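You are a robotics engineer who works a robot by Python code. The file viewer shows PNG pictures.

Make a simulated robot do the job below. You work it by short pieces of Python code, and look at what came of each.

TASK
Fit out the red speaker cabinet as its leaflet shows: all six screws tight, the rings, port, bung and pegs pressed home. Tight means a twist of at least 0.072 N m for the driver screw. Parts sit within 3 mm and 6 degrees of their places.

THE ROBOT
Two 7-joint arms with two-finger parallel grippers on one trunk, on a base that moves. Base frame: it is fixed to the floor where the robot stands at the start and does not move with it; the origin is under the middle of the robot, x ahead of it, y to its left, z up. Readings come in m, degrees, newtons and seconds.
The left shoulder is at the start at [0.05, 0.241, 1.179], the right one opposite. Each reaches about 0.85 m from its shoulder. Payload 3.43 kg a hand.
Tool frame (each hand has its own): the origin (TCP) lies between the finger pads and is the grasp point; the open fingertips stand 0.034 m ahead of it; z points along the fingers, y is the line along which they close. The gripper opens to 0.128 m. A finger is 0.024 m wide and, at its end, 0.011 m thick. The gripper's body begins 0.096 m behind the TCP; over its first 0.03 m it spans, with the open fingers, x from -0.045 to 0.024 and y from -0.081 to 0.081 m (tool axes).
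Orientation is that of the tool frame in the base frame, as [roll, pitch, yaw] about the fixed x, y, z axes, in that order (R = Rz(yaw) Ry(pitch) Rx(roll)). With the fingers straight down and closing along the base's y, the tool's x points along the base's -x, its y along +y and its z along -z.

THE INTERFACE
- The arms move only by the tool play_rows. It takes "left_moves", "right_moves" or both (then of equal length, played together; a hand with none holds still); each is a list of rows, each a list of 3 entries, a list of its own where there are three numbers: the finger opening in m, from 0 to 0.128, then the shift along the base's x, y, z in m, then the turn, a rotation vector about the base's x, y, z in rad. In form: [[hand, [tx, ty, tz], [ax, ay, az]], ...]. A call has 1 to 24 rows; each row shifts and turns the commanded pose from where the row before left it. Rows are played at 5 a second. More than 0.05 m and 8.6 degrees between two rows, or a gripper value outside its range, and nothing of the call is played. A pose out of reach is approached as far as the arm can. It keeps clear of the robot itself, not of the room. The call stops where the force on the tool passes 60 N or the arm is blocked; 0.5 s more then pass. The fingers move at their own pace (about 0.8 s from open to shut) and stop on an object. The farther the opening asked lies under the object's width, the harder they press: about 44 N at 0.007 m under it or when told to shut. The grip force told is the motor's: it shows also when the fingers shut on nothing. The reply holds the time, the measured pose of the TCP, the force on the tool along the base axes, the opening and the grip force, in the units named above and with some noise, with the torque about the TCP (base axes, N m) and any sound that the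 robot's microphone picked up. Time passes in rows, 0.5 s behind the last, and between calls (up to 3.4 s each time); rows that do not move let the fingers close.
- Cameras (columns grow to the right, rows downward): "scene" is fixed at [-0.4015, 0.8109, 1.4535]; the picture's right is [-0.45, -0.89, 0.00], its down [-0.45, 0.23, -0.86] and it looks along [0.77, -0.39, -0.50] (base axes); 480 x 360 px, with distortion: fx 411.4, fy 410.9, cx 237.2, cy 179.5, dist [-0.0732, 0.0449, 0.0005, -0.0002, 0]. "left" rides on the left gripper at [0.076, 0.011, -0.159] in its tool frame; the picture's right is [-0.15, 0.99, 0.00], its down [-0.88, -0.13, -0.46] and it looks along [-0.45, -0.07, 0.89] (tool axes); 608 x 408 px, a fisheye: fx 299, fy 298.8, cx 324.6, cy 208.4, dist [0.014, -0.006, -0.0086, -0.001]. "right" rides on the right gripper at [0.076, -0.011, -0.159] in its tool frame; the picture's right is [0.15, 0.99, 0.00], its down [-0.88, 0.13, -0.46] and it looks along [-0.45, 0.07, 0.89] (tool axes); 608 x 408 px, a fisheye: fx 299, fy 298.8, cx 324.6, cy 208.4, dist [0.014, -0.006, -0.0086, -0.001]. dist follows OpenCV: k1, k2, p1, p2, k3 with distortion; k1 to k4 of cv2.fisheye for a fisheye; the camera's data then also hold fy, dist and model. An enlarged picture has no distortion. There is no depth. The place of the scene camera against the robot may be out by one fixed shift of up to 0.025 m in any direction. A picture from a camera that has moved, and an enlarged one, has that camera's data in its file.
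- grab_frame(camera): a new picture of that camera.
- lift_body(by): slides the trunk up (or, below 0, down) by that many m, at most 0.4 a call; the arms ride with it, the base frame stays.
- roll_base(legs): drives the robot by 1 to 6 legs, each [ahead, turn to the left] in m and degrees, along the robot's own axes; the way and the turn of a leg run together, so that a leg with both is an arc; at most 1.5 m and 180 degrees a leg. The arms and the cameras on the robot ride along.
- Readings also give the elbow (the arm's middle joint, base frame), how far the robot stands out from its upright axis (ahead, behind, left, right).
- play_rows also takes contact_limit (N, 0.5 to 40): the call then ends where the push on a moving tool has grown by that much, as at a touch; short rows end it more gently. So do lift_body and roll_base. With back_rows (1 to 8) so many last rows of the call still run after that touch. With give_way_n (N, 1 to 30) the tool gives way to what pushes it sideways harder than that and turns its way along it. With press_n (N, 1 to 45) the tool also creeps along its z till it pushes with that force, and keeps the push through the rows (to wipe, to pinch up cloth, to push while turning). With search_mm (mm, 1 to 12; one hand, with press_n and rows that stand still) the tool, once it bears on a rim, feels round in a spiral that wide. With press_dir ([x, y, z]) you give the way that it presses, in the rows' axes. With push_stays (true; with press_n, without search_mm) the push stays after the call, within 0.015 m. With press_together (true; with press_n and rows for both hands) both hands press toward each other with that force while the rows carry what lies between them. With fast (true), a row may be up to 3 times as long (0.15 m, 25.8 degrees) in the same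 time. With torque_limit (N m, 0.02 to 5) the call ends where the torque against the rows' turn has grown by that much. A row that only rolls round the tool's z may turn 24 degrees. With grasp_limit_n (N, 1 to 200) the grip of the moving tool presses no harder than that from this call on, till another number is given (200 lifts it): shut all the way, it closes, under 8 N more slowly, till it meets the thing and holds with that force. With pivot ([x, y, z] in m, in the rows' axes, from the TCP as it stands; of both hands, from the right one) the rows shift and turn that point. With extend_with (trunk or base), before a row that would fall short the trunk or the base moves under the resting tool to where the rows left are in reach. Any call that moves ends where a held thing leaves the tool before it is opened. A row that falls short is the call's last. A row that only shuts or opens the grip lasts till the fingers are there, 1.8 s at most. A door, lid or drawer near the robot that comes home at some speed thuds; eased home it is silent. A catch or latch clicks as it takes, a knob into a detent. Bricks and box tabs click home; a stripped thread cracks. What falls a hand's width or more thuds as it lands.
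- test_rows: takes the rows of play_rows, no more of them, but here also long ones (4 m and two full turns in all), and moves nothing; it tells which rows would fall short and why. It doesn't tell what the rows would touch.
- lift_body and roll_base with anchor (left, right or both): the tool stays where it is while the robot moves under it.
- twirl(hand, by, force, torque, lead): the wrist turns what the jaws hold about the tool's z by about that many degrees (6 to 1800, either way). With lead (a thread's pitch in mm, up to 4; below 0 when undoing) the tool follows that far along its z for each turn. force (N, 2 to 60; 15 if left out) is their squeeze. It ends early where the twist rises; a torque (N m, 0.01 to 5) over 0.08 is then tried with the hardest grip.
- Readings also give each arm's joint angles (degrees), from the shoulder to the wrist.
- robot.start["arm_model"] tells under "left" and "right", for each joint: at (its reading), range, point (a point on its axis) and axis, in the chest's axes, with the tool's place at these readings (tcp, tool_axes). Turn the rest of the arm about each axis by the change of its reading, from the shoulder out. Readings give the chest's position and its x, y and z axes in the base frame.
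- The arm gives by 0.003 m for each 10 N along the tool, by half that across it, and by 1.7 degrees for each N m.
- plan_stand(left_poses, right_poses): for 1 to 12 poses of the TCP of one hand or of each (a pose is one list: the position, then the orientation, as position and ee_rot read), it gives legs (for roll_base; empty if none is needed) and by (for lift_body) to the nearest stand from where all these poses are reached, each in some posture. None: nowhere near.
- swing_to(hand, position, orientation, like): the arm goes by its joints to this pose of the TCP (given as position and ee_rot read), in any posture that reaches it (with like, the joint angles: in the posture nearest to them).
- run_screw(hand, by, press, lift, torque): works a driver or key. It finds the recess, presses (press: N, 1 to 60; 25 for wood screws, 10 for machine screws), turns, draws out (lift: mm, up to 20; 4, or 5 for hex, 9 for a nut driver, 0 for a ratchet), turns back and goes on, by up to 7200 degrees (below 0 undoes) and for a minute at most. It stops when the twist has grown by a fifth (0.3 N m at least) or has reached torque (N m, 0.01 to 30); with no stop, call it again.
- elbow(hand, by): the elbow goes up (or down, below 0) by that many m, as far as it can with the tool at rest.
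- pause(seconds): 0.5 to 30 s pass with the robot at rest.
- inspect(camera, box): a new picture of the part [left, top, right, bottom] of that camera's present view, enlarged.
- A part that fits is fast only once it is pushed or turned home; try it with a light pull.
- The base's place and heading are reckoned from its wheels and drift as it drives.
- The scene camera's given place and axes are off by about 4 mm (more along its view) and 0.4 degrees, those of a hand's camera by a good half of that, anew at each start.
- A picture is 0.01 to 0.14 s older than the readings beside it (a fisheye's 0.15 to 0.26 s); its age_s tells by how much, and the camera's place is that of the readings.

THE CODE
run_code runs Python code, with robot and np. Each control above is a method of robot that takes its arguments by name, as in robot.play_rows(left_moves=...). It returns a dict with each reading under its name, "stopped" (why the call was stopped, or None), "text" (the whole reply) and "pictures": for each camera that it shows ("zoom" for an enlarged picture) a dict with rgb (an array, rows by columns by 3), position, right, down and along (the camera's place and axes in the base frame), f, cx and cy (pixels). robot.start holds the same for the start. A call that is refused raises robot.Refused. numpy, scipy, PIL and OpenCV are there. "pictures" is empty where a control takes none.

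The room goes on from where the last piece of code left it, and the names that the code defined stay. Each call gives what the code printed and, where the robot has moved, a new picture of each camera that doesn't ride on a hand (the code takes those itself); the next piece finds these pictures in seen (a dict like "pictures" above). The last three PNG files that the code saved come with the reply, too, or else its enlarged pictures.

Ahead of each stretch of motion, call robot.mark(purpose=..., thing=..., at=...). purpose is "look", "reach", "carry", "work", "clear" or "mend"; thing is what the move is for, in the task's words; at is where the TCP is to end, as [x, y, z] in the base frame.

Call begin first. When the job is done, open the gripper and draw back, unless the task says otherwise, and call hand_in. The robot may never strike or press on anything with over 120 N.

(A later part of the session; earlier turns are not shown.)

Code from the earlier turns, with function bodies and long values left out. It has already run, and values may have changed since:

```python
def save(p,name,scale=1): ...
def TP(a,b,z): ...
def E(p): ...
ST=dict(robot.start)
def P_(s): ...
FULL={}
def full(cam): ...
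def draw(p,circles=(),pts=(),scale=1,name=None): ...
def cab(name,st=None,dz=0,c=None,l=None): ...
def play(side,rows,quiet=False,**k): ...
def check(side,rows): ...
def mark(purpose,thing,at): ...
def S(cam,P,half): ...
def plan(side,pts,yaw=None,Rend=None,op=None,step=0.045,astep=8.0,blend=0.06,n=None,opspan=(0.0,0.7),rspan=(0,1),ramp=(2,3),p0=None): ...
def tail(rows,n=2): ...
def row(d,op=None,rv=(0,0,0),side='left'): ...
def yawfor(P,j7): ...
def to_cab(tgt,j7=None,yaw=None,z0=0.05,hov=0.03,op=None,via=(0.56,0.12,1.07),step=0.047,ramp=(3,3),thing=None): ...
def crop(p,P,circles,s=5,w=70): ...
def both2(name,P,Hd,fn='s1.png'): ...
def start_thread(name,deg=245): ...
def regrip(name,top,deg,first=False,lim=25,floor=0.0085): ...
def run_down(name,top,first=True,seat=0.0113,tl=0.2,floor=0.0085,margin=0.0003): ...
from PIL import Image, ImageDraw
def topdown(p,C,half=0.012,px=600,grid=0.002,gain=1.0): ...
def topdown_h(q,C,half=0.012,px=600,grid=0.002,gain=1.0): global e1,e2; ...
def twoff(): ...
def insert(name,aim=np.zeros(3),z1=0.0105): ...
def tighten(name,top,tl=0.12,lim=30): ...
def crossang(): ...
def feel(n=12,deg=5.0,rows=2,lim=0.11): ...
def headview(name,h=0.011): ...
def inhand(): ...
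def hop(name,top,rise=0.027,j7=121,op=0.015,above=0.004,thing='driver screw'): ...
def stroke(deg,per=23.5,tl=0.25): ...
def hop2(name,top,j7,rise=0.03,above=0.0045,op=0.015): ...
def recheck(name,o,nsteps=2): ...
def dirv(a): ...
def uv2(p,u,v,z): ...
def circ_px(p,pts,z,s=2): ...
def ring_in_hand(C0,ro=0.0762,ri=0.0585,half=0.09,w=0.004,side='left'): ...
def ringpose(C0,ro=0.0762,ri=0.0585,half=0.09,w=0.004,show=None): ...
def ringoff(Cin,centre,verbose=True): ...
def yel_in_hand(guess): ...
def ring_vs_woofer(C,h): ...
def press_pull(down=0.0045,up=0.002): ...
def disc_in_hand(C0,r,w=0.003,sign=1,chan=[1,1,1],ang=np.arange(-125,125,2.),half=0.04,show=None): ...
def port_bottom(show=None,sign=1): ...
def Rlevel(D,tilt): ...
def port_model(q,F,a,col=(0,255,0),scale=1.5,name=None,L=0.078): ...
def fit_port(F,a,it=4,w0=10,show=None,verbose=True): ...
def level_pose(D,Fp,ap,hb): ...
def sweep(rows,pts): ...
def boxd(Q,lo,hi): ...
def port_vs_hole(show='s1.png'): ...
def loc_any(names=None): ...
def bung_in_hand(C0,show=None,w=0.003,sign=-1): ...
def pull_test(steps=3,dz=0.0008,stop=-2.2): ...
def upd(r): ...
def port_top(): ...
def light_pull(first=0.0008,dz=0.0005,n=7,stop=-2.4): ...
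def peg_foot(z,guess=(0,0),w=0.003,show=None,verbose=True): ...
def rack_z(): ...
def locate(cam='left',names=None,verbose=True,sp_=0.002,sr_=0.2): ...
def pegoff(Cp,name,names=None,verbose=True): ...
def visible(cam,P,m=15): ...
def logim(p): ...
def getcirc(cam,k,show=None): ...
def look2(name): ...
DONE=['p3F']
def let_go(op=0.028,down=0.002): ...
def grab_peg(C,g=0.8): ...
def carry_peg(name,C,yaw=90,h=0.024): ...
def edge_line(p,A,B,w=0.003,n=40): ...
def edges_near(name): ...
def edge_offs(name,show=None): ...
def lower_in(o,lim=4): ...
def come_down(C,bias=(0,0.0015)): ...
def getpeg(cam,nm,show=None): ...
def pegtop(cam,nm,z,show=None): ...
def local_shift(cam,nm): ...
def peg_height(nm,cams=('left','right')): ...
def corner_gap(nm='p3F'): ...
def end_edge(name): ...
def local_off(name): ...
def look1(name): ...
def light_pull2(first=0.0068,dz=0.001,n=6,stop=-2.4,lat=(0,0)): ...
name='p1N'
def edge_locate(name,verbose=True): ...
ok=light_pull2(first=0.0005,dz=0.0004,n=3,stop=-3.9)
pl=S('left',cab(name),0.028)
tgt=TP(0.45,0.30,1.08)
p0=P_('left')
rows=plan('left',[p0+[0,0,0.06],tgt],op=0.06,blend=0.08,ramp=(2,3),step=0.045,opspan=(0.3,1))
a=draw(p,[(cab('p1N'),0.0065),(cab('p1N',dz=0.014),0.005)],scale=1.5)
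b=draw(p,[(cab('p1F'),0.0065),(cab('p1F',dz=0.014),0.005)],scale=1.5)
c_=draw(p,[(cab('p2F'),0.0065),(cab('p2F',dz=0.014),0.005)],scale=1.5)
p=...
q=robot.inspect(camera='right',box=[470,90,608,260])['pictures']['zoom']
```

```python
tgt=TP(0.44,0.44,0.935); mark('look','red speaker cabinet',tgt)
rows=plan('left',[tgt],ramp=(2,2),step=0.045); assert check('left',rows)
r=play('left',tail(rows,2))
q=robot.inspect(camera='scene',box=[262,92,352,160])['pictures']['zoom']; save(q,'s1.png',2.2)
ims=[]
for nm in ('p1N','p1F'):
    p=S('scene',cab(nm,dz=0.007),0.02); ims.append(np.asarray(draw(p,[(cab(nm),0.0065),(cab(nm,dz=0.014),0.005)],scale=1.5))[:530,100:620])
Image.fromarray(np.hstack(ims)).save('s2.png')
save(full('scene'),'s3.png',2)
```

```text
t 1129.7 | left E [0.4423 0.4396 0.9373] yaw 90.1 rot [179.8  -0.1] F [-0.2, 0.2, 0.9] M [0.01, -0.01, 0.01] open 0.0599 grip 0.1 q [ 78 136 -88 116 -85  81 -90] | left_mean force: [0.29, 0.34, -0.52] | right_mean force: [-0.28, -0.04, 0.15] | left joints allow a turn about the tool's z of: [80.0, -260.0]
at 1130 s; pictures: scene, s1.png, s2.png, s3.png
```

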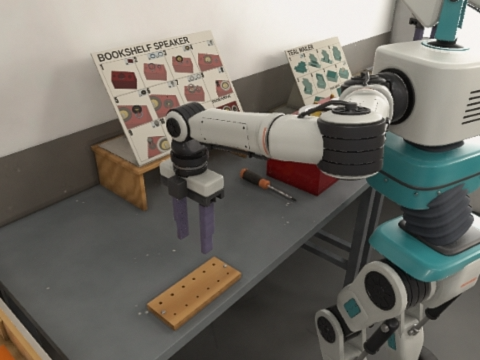

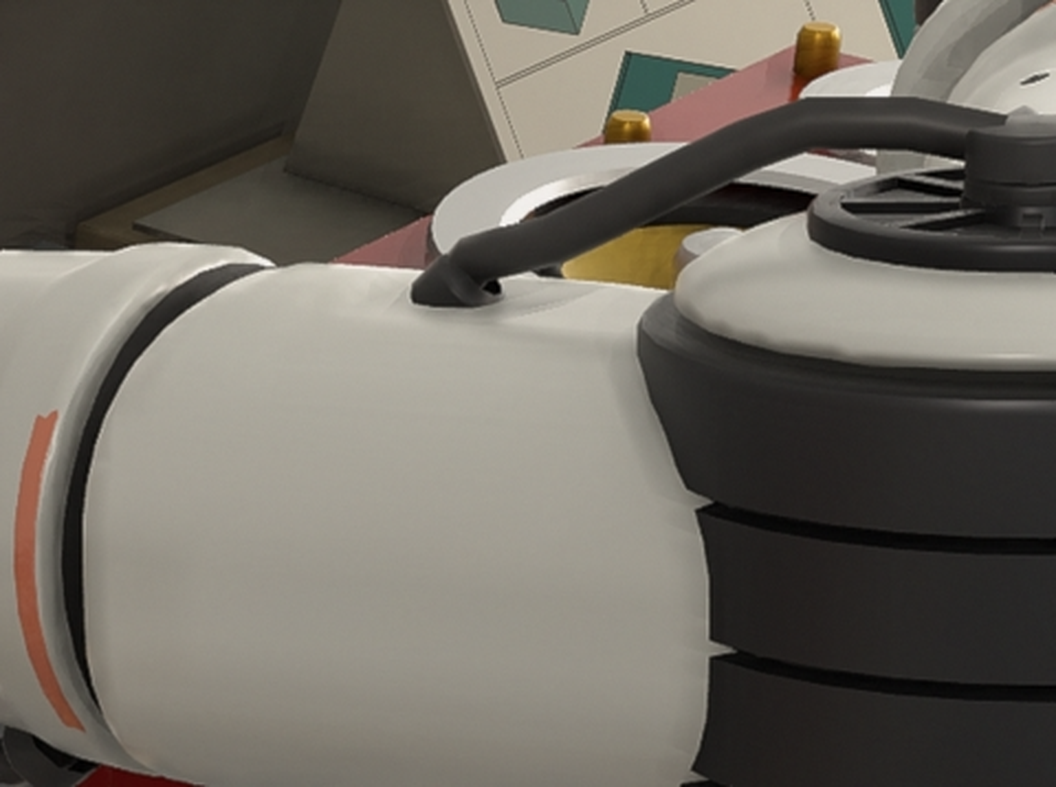

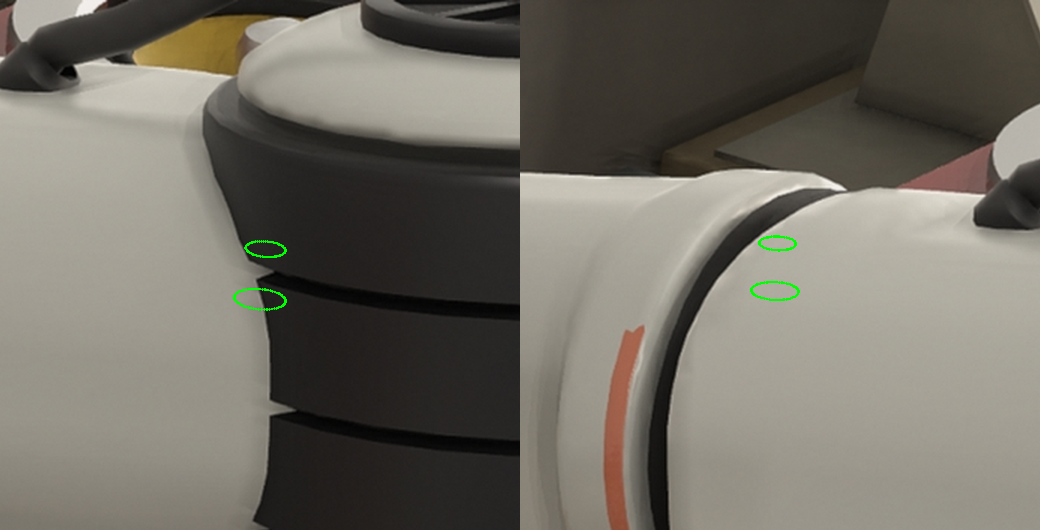

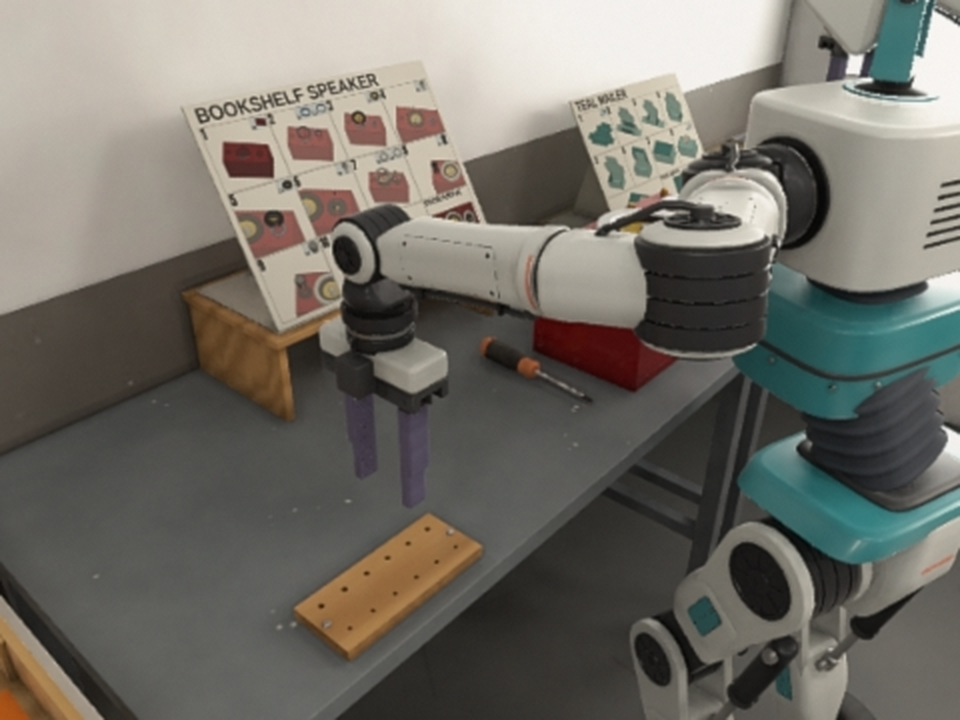

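```python
print(ST['left_elbow'])
mark('look','red speaker cabinet',P_('left'))
r=upd(robot.elbow(hand='left',by=-0.075)); FULL.clear(); print(r['stopped'],ST['left_elbow'],np.round(E(P_('left')),3))
q=robot.inspect(camera='scene',box=[262,92,352,160])['pictures']['zoom']; save(q,'s1.png',2.2)
ims=[]
for nm in ('p1N','p1F'):
    p=S('scene',cab(nm,dz=0.007),0.02); ims.append(np.asarray(draw(p,[(cab(nm),0.0065),(cab(nm,dz=0.014),0.005)],scale=1.5))[:530,100:620])
Image.fromarray(np.hstack(ims)).save('s2.png')
```

```text
[-0.0193, 0.4469, 1.2197]
None [-0.0215, 0.4481, 1.1492] [0.442 0.44  0.937]
at 1131 s; pictures: scene, s1.png, s2.png
```

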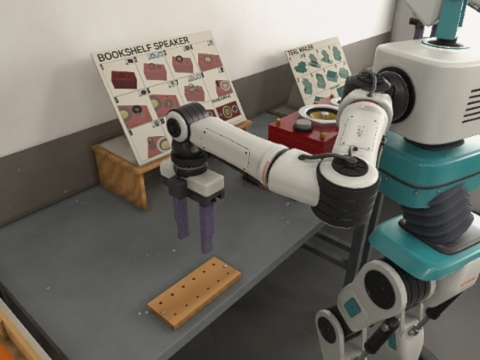

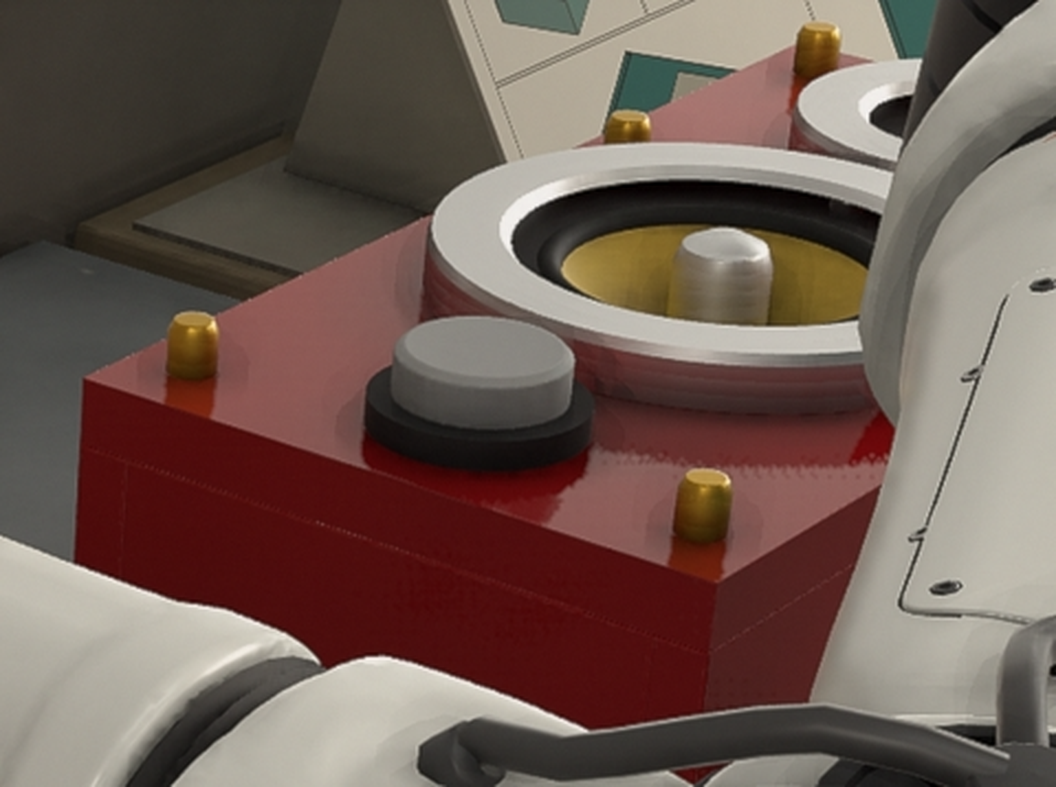

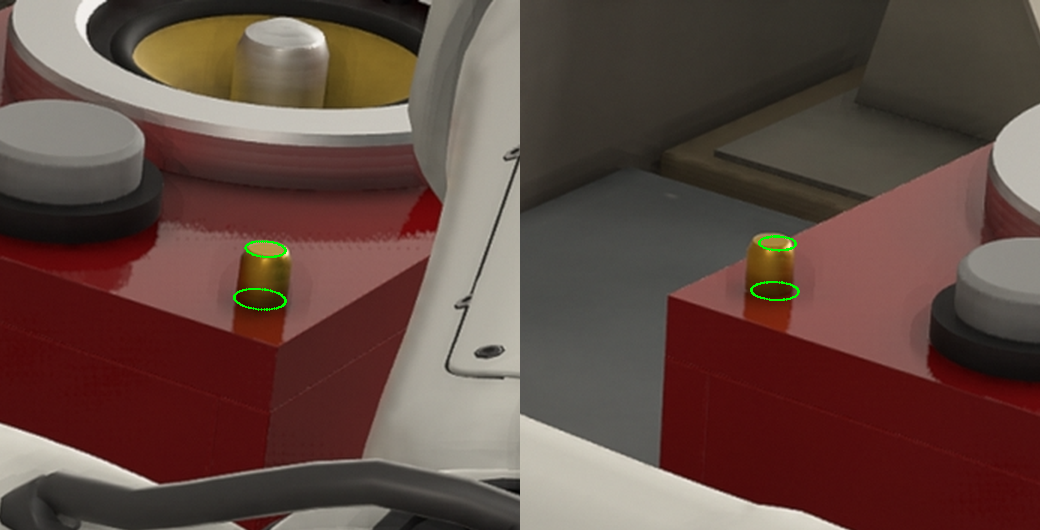

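Request:
hand_in()

```text
Handed in.
```

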